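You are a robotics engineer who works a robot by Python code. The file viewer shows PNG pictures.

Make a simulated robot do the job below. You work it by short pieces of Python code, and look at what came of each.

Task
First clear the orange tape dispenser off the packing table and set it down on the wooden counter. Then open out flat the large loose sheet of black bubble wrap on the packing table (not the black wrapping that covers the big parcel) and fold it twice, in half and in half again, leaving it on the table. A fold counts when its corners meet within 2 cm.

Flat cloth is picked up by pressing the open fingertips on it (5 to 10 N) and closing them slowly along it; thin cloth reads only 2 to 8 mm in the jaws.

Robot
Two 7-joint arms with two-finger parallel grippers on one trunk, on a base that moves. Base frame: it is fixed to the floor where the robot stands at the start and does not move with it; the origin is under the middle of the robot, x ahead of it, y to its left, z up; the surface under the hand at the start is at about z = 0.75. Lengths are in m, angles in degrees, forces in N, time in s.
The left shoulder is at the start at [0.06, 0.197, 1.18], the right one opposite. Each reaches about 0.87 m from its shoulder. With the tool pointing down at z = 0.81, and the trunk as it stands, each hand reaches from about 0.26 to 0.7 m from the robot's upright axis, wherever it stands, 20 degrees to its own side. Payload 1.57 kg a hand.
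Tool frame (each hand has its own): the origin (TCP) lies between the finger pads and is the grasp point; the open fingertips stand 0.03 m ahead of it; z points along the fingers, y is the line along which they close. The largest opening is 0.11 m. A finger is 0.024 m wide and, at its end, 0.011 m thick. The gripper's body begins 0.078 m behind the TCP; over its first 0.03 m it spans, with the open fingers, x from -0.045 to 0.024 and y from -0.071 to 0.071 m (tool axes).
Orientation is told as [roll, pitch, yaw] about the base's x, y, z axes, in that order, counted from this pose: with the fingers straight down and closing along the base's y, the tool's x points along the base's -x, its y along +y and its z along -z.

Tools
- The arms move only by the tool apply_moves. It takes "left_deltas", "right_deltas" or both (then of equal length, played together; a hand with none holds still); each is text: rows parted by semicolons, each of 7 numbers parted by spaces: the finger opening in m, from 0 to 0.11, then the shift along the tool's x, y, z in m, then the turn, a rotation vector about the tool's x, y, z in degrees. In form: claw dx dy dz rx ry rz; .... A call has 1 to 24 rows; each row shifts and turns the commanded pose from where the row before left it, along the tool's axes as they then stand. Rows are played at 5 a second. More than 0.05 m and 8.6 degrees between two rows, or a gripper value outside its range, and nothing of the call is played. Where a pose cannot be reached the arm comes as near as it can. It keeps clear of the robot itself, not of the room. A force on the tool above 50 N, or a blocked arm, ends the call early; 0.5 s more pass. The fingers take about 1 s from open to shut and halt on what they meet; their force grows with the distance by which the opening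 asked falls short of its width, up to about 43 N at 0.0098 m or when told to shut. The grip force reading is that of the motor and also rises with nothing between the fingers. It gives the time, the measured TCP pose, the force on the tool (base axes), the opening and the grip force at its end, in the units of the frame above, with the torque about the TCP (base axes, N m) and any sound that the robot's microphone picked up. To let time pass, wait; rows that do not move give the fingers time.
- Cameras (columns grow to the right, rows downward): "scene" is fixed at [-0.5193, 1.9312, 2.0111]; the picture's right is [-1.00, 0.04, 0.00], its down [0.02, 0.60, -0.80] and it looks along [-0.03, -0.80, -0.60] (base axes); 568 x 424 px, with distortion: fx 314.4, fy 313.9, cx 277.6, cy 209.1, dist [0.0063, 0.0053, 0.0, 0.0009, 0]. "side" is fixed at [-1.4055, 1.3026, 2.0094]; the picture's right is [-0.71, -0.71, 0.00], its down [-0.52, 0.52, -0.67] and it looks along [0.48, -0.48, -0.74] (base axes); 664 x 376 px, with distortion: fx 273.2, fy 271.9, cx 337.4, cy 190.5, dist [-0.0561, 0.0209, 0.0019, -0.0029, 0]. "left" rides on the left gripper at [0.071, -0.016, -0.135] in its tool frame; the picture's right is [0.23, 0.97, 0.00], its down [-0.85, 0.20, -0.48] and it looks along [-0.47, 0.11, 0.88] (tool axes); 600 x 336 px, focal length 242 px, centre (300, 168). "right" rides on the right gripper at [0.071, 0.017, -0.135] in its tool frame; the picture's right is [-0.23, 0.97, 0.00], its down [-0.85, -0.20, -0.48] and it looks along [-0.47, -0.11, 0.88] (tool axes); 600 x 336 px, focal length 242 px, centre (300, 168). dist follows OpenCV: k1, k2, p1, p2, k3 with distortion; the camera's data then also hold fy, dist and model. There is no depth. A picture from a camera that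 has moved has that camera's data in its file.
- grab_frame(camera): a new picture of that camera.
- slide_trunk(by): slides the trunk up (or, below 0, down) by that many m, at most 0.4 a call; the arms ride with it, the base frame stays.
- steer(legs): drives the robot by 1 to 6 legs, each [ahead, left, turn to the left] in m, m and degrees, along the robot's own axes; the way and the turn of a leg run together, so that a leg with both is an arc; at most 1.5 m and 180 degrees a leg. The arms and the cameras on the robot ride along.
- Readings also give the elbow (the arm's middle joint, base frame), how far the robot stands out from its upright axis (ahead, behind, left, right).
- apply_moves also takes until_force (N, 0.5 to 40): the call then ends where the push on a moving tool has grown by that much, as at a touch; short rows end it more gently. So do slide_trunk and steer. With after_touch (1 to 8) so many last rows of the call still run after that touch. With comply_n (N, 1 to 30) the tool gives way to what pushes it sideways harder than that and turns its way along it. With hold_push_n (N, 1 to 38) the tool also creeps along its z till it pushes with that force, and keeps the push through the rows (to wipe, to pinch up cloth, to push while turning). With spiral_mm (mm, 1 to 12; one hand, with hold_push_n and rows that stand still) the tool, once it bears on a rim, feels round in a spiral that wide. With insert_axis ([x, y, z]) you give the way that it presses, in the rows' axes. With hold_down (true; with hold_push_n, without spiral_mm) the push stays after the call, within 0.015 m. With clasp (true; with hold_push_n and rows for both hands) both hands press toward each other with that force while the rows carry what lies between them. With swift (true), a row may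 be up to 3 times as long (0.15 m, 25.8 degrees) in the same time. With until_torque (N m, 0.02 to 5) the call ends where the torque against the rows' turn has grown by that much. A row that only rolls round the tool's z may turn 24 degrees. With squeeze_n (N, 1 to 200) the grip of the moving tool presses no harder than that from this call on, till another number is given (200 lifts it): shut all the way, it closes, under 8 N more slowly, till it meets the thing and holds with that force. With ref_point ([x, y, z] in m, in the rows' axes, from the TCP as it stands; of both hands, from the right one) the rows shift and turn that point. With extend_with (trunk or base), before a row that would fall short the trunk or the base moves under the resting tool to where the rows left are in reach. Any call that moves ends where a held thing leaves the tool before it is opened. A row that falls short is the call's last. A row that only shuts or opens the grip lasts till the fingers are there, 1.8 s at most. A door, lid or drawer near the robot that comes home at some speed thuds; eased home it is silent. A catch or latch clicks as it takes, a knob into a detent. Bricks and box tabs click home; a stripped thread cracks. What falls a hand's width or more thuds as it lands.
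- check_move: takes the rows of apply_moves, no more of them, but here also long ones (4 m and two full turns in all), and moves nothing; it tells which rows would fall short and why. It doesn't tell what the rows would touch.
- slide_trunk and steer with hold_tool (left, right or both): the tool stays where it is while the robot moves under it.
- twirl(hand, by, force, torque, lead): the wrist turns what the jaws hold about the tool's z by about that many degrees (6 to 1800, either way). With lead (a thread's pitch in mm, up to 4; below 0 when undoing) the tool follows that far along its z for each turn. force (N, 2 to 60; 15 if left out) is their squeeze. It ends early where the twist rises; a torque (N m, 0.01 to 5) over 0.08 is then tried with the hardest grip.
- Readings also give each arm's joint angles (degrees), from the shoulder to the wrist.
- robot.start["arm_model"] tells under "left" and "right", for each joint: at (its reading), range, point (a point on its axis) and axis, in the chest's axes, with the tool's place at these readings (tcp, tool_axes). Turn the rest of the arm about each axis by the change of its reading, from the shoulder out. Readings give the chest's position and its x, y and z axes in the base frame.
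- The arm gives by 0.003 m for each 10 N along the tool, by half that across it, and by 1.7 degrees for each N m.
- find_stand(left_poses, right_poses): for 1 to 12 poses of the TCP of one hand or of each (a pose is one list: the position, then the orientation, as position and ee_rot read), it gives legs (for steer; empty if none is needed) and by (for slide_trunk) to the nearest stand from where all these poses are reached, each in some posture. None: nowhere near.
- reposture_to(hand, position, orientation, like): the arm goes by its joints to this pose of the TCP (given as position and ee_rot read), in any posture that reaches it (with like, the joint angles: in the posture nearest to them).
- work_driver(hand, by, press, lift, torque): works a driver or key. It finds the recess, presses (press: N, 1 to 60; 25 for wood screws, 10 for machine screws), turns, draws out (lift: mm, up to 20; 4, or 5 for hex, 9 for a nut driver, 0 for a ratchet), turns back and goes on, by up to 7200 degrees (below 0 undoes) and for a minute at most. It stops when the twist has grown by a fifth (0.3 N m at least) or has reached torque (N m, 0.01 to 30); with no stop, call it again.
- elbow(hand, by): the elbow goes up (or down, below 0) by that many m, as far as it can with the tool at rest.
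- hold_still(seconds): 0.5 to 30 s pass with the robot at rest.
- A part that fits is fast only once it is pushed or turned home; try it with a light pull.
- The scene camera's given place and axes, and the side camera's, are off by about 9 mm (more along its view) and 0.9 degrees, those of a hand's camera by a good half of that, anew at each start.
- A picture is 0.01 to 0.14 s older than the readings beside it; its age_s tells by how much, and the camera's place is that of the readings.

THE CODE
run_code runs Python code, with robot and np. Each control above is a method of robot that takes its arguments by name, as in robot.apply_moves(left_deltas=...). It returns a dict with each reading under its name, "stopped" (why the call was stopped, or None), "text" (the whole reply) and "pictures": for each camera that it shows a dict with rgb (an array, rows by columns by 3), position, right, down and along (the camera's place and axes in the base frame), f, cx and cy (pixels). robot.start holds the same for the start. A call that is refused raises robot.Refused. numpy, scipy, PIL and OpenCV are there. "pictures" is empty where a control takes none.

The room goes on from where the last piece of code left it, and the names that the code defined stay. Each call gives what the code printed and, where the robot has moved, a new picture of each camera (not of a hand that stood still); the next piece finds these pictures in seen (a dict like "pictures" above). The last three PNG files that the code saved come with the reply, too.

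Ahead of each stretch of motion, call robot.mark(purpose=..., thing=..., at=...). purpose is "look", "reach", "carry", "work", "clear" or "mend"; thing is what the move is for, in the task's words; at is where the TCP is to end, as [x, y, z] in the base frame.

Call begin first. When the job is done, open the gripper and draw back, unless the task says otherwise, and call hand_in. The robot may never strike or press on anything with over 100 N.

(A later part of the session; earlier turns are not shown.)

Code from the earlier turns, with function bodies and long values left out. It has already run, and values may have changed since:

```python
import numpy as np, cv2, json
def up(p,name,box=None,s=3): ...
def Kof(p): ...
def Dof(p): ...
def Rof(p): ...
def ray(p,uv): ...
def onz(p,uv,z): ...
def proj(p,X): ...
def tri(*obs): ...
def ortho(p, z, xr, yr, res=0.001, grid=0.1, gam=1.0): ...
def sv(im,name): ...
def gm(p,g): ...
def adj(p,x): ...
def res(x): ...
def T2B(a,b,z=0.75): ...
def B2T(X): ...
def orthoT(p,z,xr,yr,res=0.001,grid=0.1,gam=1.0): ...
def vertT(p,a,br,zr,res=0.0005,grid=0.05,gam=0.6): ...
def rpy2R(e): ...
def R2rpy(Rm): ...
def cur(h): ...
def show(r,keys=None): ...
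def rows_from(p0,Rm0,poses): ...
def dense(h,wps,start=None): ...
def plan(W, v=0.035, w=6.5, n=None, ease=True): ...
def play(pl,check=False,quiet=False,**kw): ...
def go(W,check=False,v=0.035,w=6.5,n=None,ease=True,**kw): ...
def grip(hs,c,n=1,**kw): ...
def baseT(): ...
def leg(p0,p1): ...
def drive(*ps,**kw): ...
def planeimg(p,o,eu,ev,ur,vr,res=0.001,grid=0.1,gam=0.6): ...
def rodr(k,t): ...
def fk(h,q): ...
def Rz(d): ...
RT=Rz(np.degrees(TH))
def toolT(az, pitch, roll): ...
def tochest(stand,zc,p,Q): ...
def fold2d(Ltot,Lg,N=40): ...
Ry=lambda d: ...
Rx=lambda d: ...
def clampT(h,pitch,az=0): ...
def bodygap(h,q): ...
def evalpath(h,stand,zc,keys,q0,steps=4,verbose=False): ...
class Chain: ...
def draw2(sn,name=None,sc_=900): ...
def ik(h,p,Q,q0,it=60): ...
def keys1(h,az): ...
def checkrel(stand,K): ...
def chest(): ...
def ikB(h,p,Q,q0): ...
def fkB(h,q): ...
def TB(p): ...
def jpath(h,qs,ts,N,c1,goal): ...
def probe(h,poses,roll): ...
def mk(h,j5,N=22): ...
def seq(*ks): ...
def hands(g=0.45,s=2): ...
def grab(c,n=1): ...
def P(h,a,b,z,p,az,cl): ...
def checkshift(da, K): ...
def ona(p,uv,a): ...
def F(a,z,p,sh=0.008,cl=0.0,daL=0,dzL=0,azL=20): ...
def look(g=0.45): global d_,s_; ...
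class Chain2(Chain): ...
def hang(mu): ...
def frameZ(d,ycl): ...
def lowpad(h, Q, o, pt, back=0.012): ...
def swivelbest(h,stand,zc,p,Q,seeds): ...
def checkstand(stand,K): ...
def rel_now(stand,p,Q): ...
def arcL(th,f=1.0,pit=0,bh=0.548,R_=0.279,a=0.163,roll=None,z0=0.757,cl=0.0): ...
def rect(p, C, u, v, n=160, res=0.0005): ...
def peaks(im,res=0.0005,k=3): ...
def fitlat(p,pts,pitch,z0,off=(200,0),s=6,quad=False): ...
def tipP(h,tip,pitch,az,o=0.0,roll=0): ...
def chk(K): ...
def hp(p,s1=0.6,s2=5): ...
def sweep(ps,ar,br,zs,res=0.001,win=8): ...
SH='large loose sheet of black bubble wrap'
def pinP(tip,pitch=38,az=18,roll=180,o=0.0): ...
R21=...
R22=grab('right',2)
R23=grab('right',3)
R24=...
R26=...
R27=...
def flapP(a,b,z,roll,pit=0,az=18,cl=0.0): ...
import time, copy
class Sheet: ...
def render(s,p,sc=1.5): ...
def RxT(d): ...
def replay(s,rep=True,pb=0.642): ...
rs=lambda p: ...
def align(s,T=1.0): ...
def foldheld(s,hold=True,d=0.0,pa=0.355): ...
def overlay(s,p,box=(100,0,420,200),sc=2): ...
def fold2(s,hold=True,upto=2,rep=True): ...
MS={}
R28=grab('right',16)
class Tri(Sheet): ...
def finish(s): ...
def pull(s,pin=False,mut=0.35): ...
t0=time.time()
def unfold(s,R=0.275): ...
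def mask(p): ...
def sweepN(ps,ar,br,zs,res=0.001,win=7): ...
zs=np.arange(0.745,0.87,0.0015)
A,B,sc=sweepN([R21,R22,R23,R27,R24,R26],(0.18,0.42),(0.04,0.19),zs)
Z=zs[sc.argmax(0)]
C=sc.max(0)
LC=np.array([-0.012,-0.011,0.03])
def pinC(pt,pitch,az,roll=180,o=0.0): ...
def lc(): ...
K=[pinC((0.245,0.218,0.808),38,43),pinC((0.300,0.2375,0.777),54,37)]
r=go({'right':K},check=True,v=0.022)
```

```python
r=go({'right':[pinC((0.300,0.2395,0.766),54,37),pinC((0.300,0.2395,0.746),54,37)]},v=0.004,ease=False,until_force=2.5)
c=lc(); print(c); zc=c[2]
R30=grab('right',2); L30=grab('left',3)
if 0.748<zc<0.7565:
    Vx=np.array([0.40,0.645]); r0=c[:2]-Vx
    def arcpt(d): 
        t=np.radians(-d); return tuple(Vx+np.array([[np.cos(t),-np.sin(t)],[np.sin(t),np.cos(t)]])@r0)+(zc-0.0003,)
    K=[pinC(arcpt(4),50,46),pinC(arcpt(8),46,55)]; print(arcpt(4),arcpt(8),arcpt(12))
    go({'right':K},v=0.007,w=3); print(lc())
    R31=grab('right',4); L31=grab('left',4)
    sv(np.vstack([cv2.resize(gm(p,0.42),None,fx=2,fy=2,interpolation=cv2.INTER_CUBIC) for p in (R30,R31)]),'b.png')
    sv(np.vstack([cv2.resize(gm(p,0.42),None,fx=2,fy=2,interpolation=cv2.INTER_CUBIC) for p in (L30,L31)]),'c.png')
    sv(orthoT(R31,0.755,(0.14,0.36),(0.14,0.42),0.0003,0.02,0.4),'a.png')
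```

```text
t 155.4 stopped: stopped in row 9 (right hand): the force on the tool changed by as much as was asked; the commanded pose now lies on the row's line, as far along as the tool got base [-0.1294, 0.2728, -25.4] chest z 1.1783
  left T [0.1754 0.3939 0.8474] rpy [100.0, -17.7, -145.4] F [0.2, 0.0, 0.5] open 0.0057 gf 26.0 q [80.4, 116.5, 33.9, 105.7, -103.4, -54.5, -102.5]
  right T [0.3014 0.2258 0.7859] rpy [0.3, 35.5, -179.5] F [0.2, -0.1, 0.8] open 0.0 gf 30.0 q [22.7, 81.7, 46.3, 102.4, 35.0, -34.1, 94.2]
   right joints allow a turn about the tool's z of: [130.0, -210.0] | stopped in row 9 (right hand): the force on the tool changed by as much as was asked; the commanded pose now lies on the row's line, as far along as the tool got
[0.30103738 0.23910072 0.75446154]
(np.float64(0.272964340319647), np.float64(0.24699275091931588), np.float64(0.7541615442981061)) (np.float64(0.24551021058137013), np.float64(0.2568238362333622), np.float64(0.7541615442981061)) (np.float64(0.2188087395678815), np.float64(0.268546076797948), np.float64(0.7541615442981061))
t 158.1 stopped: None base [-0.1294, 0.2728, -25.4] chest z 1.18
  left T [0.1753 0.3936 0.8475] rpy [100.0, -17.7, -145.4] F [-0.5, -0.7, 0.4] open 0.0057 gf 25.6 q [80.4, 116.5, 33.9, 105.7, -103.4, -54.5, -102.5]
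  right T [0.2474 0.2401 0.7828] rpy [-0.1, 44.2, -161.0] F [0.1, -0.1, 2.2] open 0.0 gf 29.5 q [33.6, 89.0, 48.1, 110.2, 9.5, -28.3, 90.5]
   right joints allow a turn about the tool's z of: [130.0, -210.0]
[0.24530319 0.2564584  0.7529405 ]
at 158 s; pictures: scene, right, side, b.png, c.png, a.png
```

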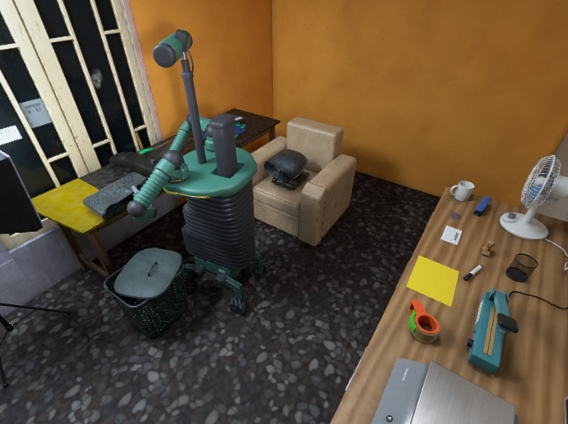

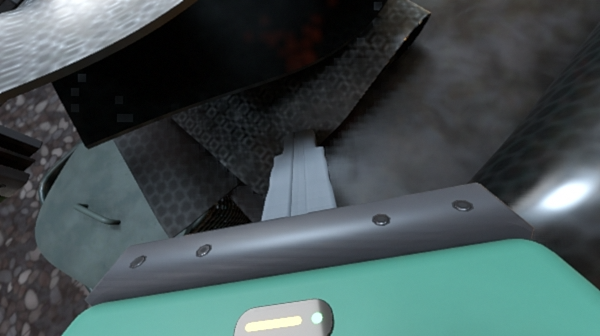

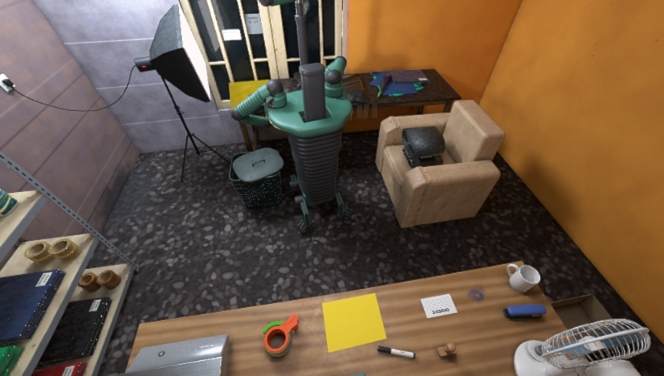

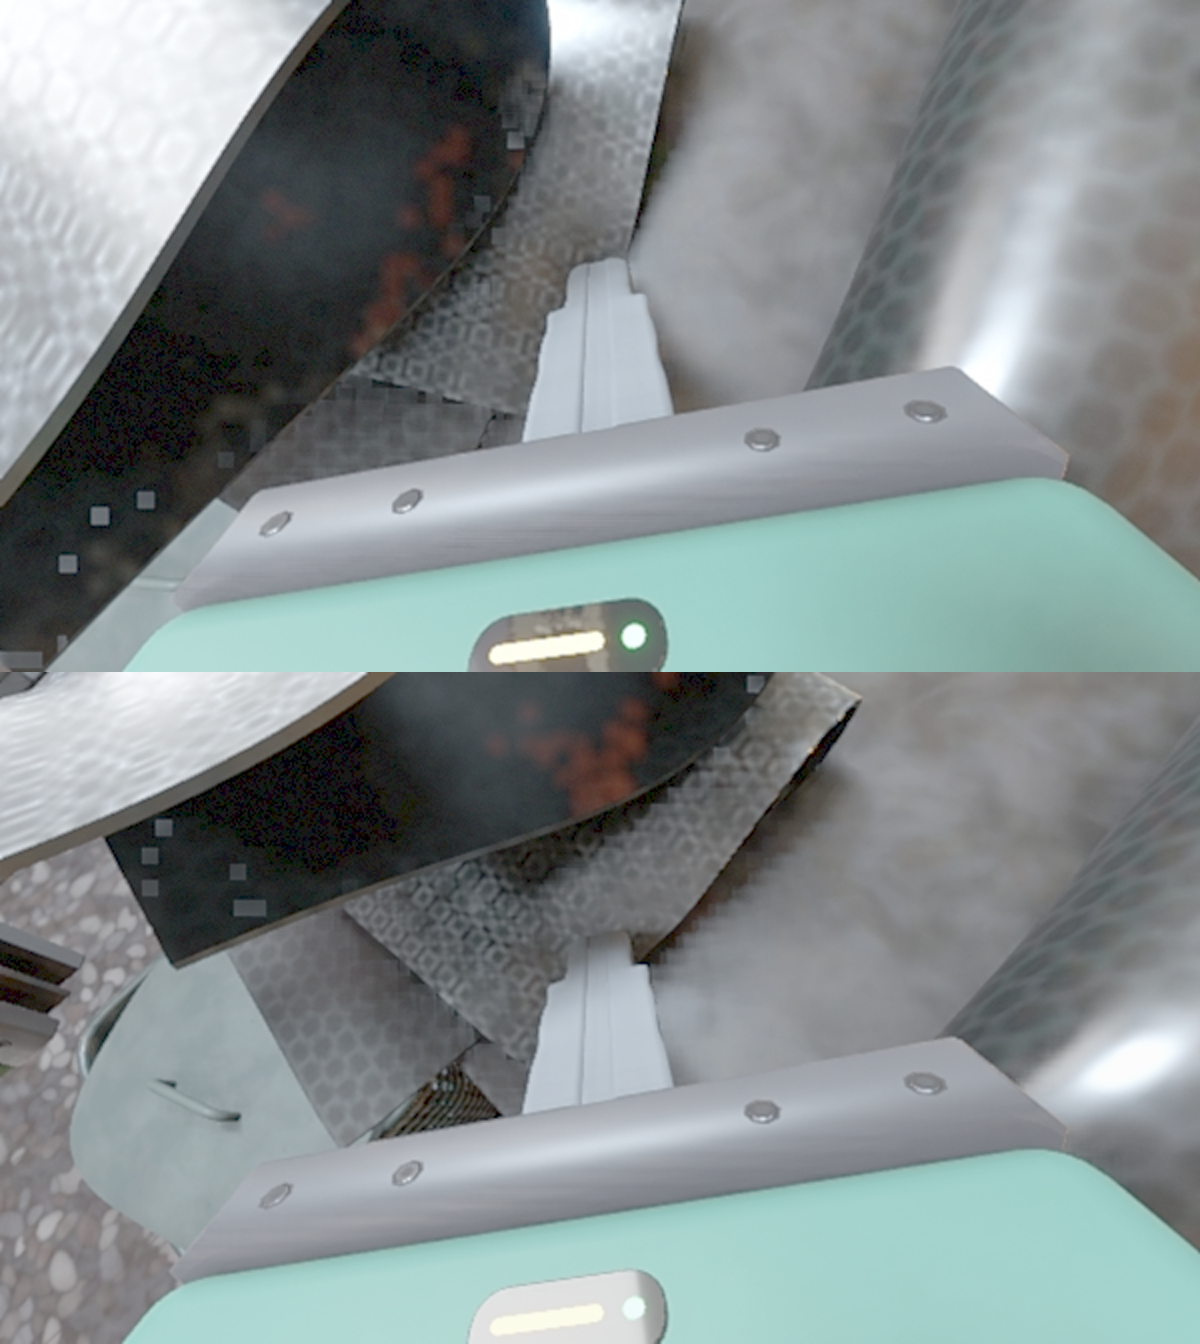

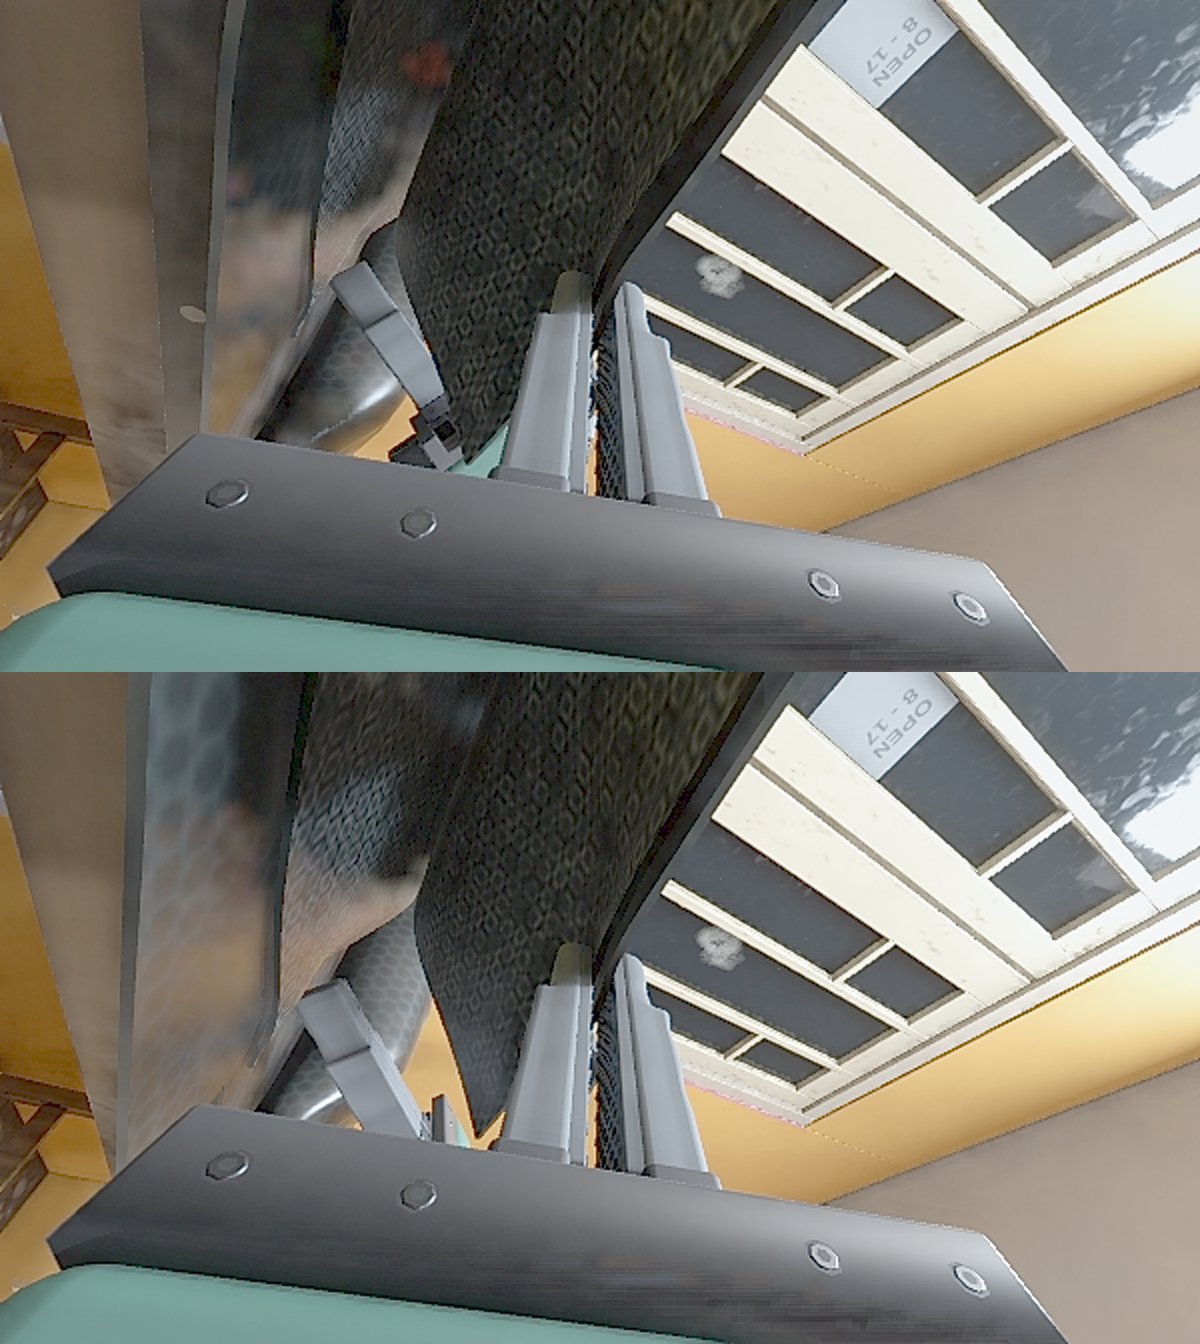

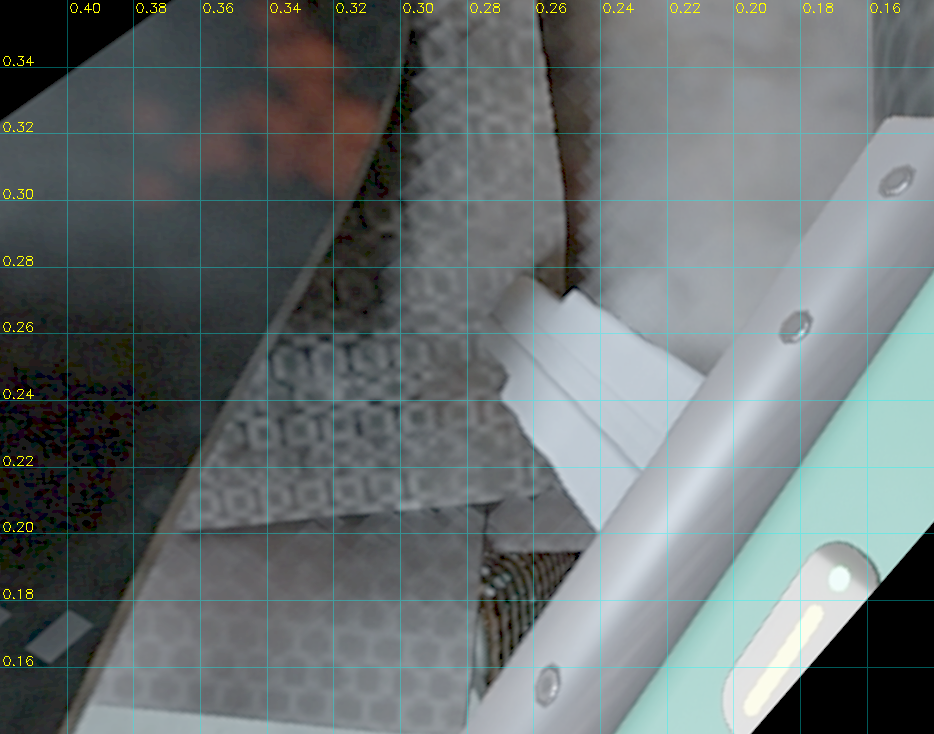

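```python
pL,QL=cur('left'); c=lc(); z=0.7535
K={'right':[pinC((0.275,0.2555,z),49,48),pinC((0.305,0.255,z),52,42)],'left':[flapP(0.187,0.399,0.848,160),flapP(0.2,0.405,0.848,160)]}
r=go(K,check=True,v=0.008,w=3)
if 'every' in r['text']:
    robot.mark(purpose='mend',thing=SH,at=[float(x) for x in K['right'][-1][0]])
    go(K,v=0.008,w=3); print(lc())
    R32=grab('right',4); L32=grab('left',4)
    sv(np.vstack([cv2.resize(gm(p,0.42),None,fx=2,fy=2,interpolation=cv2.INTER_CUBIC) for p in (R32,L32)]),'b.png')
    sv(orthoT(R32,0.755,(0.14,0.40),(0.14,0.42),0.0003,0.02,0.4),'a.png')
    Ss=grab('scene',12); sv(vertT(Ss,0.19,(0.15,0.85),(0.7,1.1),0.0007,0.05,0.5),'c.png')
```

```text
10 every row is in reach
t 160.9 stopped: None base [-0.1294, 0.2728, -25.4] chest z 1.1805
  left T [0.1986 0.4048 0.849 ] rpy [100.0, -17.7, -145.4] F [-0.1, 0.3, -0.7] open 0.0057 gf 25.1 q [77.3, 116.4, 37.2, 102.2, -102.3, -53.6, -99.8]
  right T [0.3057 0.2413 0.7853] rpy [0.3, 37.8, -174.5] F [-0.4, -0.1, 0.8] open 0.0 gf 30.2 q [22.6, 82.9, 46.2, 100.3, 30.9, -30.1, 92.6]
   left joints allow a turn about the tool's z of: [90.0, -270.0] | right joints allow a turn about the tool's z of: [130.0, -200.0]
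[0.30508219 0.25530236 0.75419528]
at 161 s; pictures: scene, right, left, side, b.png, a.png, c.png
```

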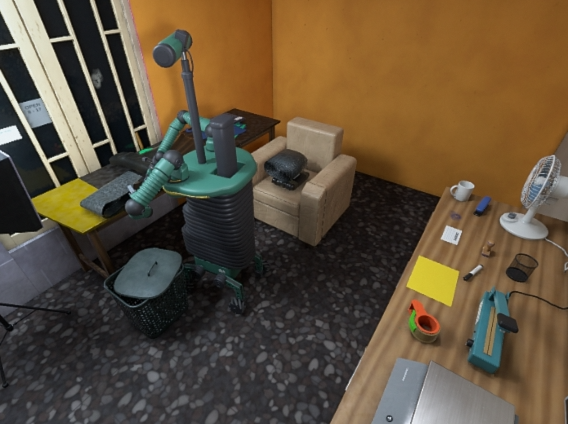

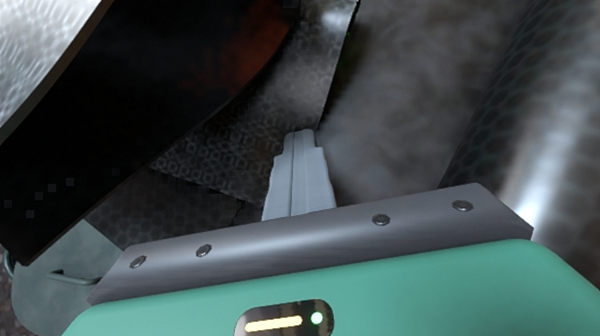

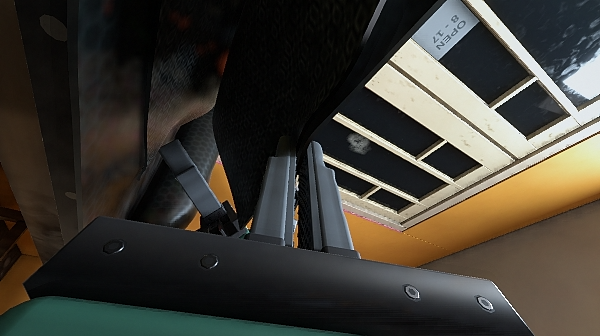

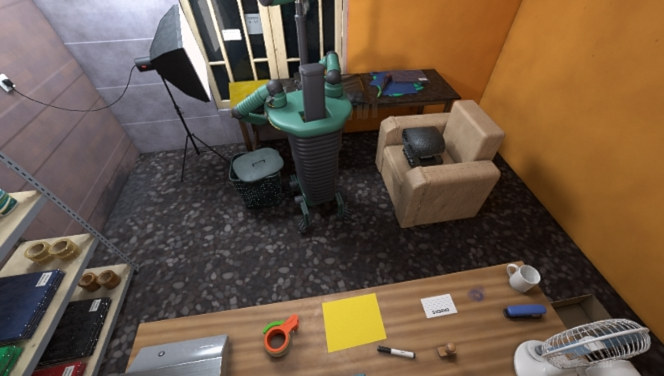

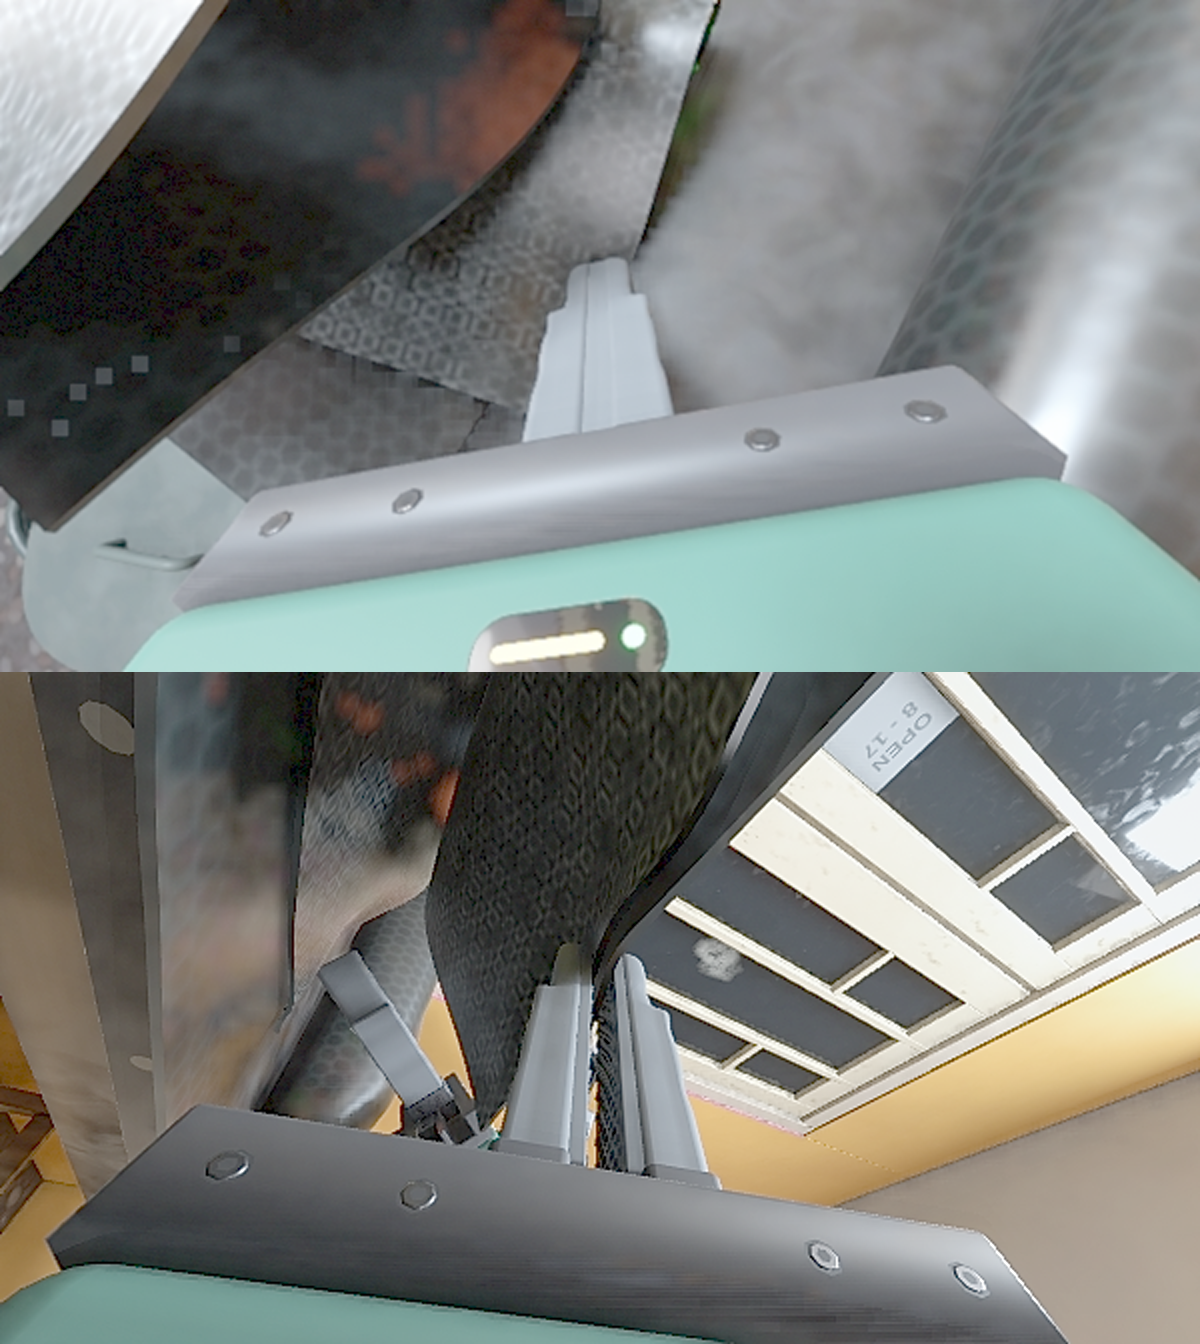

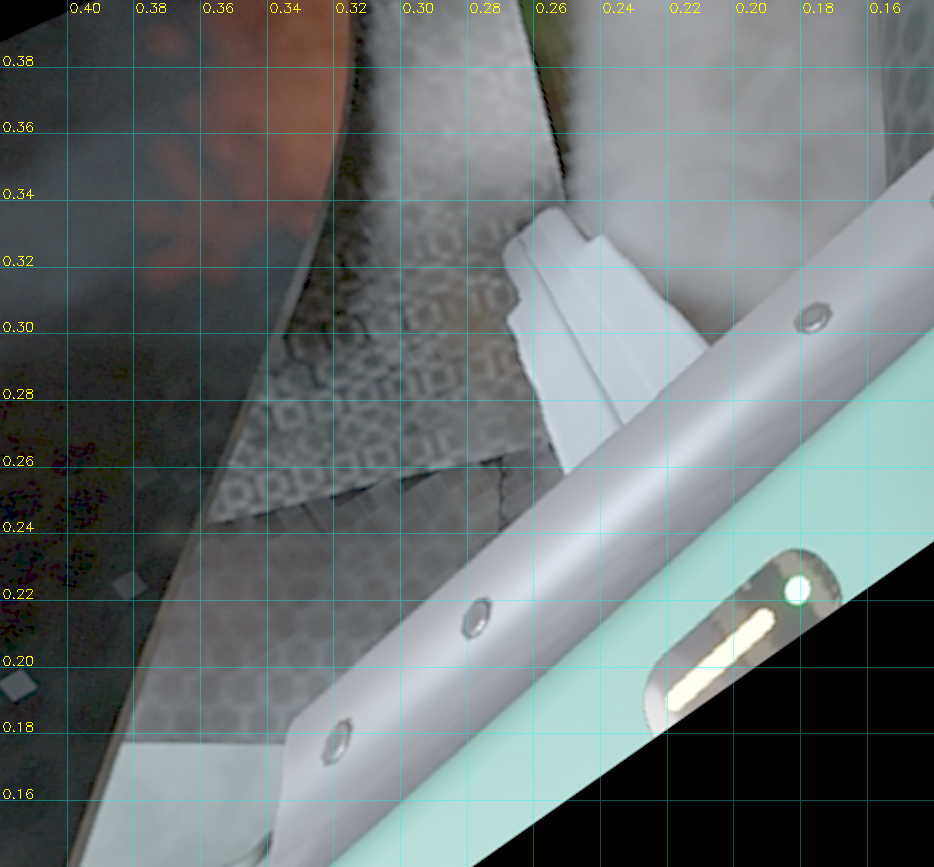

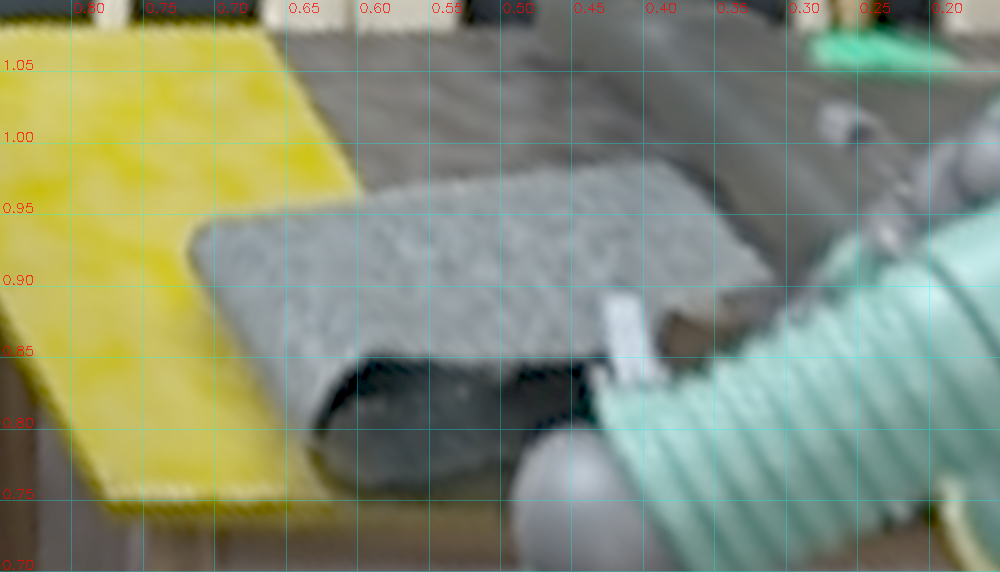

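```python
z=0.7535
K={'right':[pinC((0.337,0.256,z),55,36)]}
r=go(K,check=True,v=0.008,w=3)
print(chk({'left':[flapP(0.19,0.395,0.81,166,6),flapP(0.172,0.39,0.768,170,12)]}))
if 'every' in r['text']:
    go(K,v=0.008,w=3); print(lc())
    R33=grab('right',4); L33=grab('left',4)
    sv(np.vstack([cv2.resize(gm(p,0.42),None,fx=2,fy=2,interpolation=cv2.INTER_CUBIC) for p in (R33,L33)]),'b.png')
    sv(orthoT(R33,0.755,(0.14,0.40),(0.14,0.42),0.0003,0.02,0.4),'a.png')
```

```text
6 every row is in reach
every row is in reach
t 162.6 stopped: None base [-0.1294, 0.2728, -25.4] chest z 1.1805
  left T [0.1985 0.4049 0.849 ] rpy [100.0, -17.7, -145.4] F [-0.2, -0.8, -0.5] open 0.0057 gf 25.7 q [77.3, 116.4, 37.2, 102.2, -102.3, -53.6, -99.9]
  right T [0.3378 0.241  0.7853] rpy [-0.1, 35.0, 179.6] F [0.4, -0.7, 2.1] open 0.0 gf 30.1 q [16.8, 80.6, 43.0, 92.3, 44.0, -27.1, 90.3]
   right joints allow a turn about the tool's z of: [130.0, -230.0]
[0.33727082 0.2542491  0.75385829]
at 163 s; pictures: scene, right, side, b.png, a.png
```

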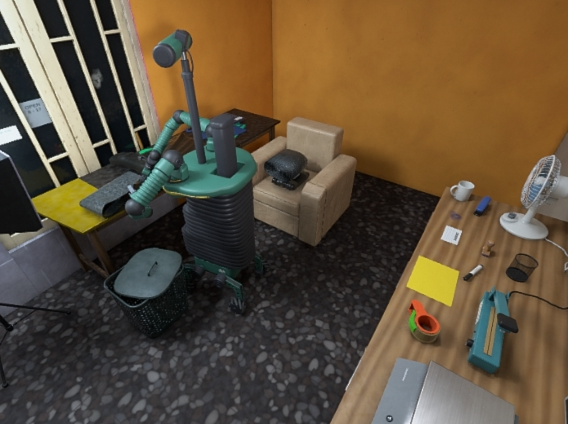

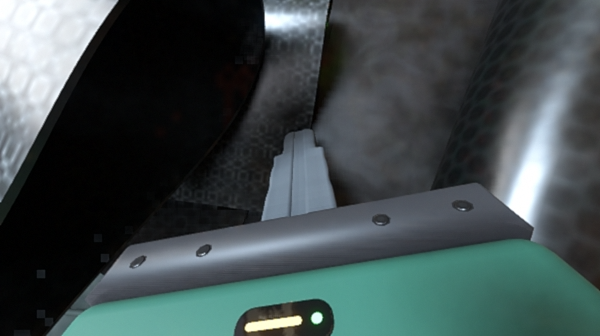

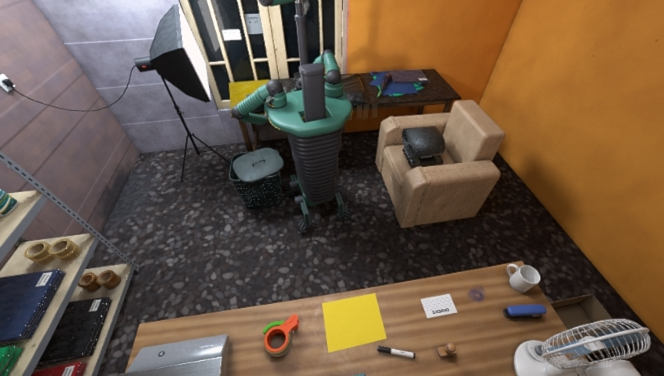

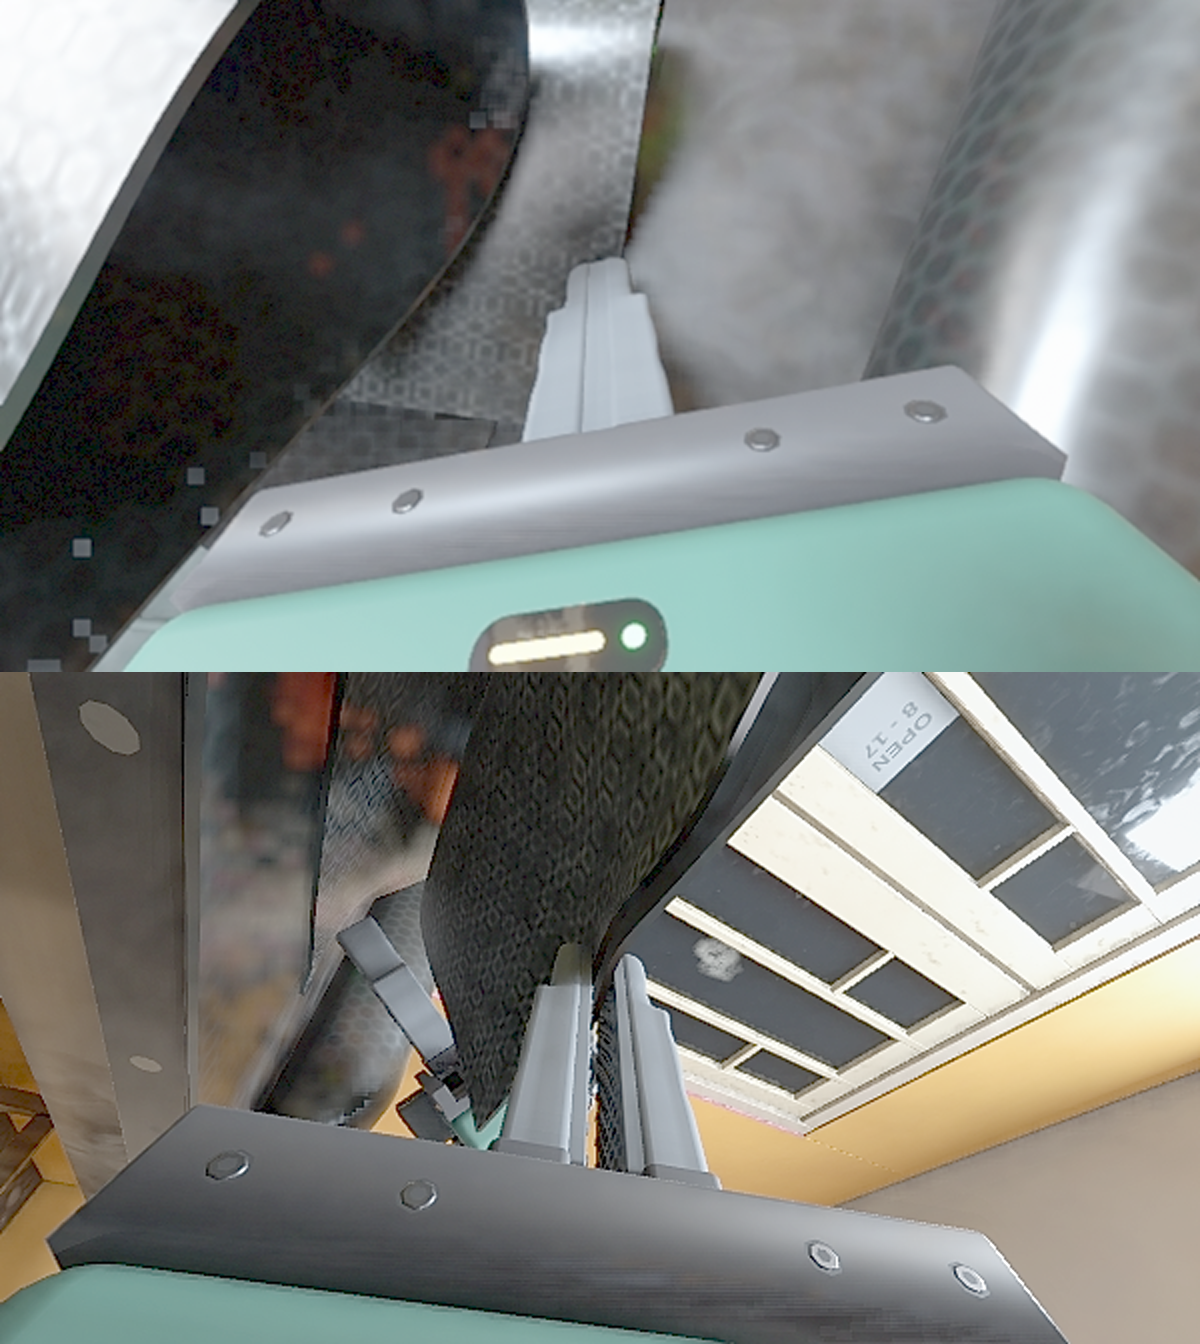

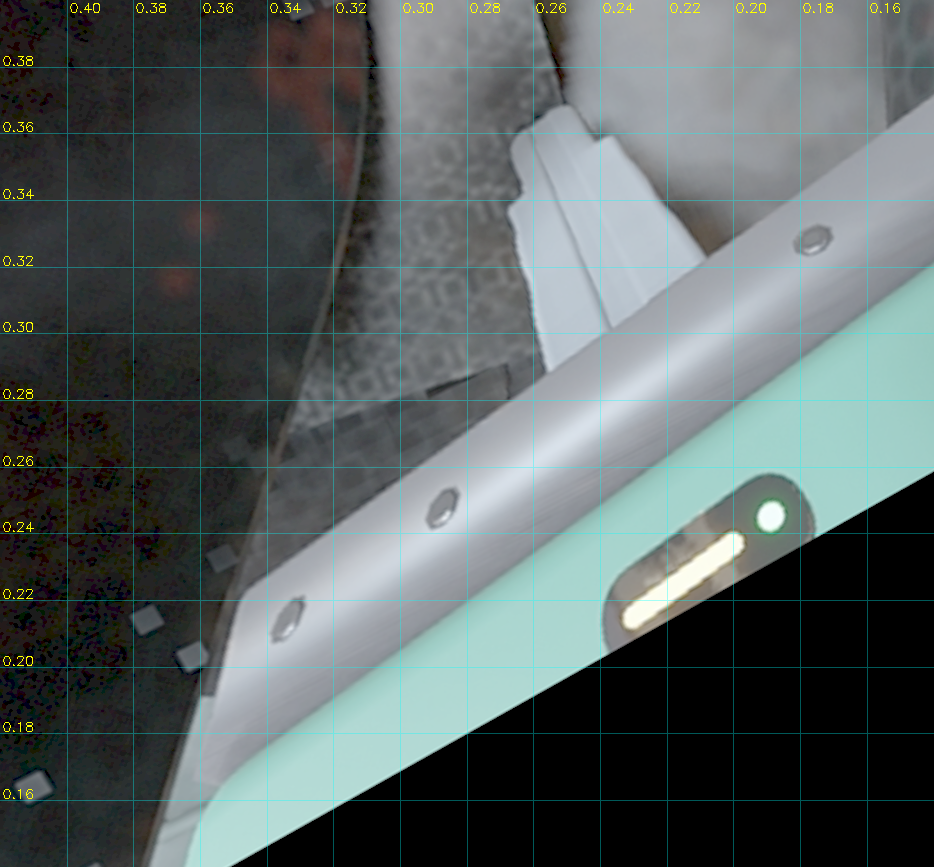

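```python
L33=grab('left',10)
sv(orthoT(L33,0.751,(0.16,0.32),(0.2,0.5),0.0003,0.02,0.4),'a.png'); up(gm(L33,0.4),'b.png',(40,0,220,240),4)
print(np.round(B2T(L33['position']),3))
```

```text
[0.094 0.499 0.789]
at 163 s; pictures: a.png, b.png
```

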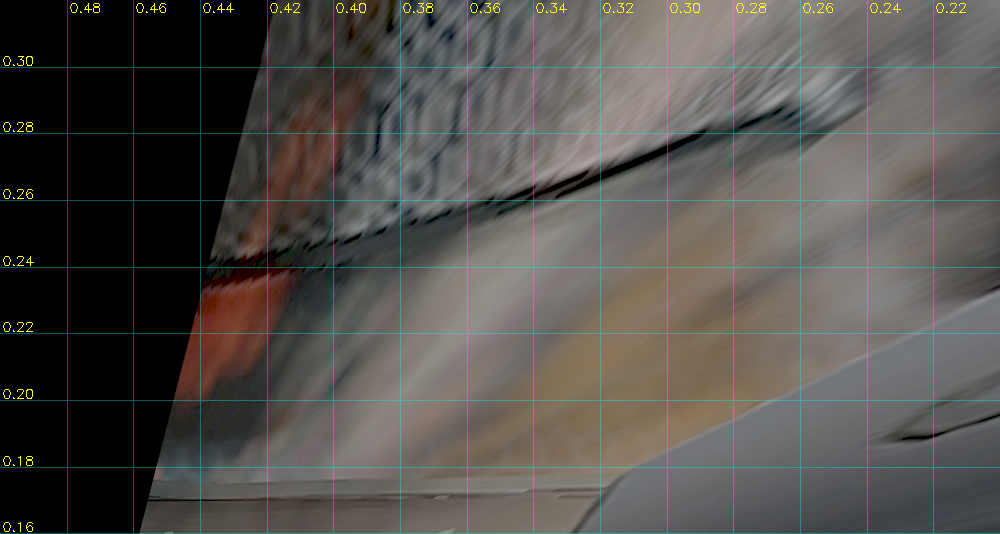

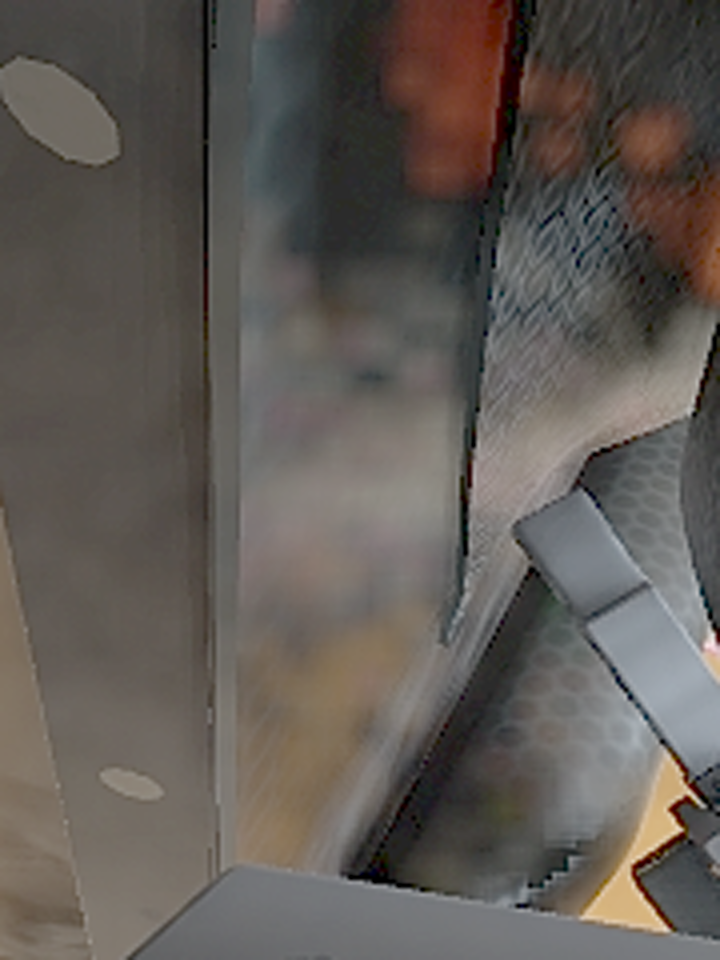

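```python
K={'left':[flapP(0.185,0.40,0.812,165,6),flapP(0.168,0.40,0.781,170,12)]}
r=go(K,check=True,v=0.012,w=3)
if 'every' in r['text']:
    robot.mark(purpose='work',thing=SH,at=[float(x) for x in K['left'][-1][0]])
    go(K,v=0.012,w=3)
    R34=grab('right',4); L34=grab('left',8)
    sv(np.vstack([cv2.resize(gm(p,0.42),None,fx=2,fy=2,interpolation=cv2.INTER_CUBIC) for p in (R34,L34)]),'b.png')
    up(gm(L34,0.4),'a.png',(160,0,400,260),4)
    Ss=grab('scene',12); sv(vertT(Ss,0.19,(0.15,0.85),(0.7,1.1),0.0007,0.05,0.5),'c.png')
```

```text
9 every row is in reach
t 164.9 stopped: None base [-0.1294, 0.2728, -25.4] chest z 1.1801
  left T [0.1688 0.3985 0.7816] rpy [85.5, -11.6, -142.4] F [-0.6, -0.3, 0.2] open 0.0057 gf 25.9 q [79.5, 115.1, 32.1, 104.0, -95.8, -44.8, -111.7]
  right T [0.3375 0.2412 0.7853] rpy [0.0, 35.0, 179.6] F [0.2, 0.2, 0.7] open 0.0 gf 30.1 q [16.7, 80.6, 43.1, 92.4, 44.0, -27.1, 90.3]
   left joints allow a turn about the tool's z of: [60.0, -280.0]
at 165 s; pictures: scene, left, side, b.png, a.png, c.png
```

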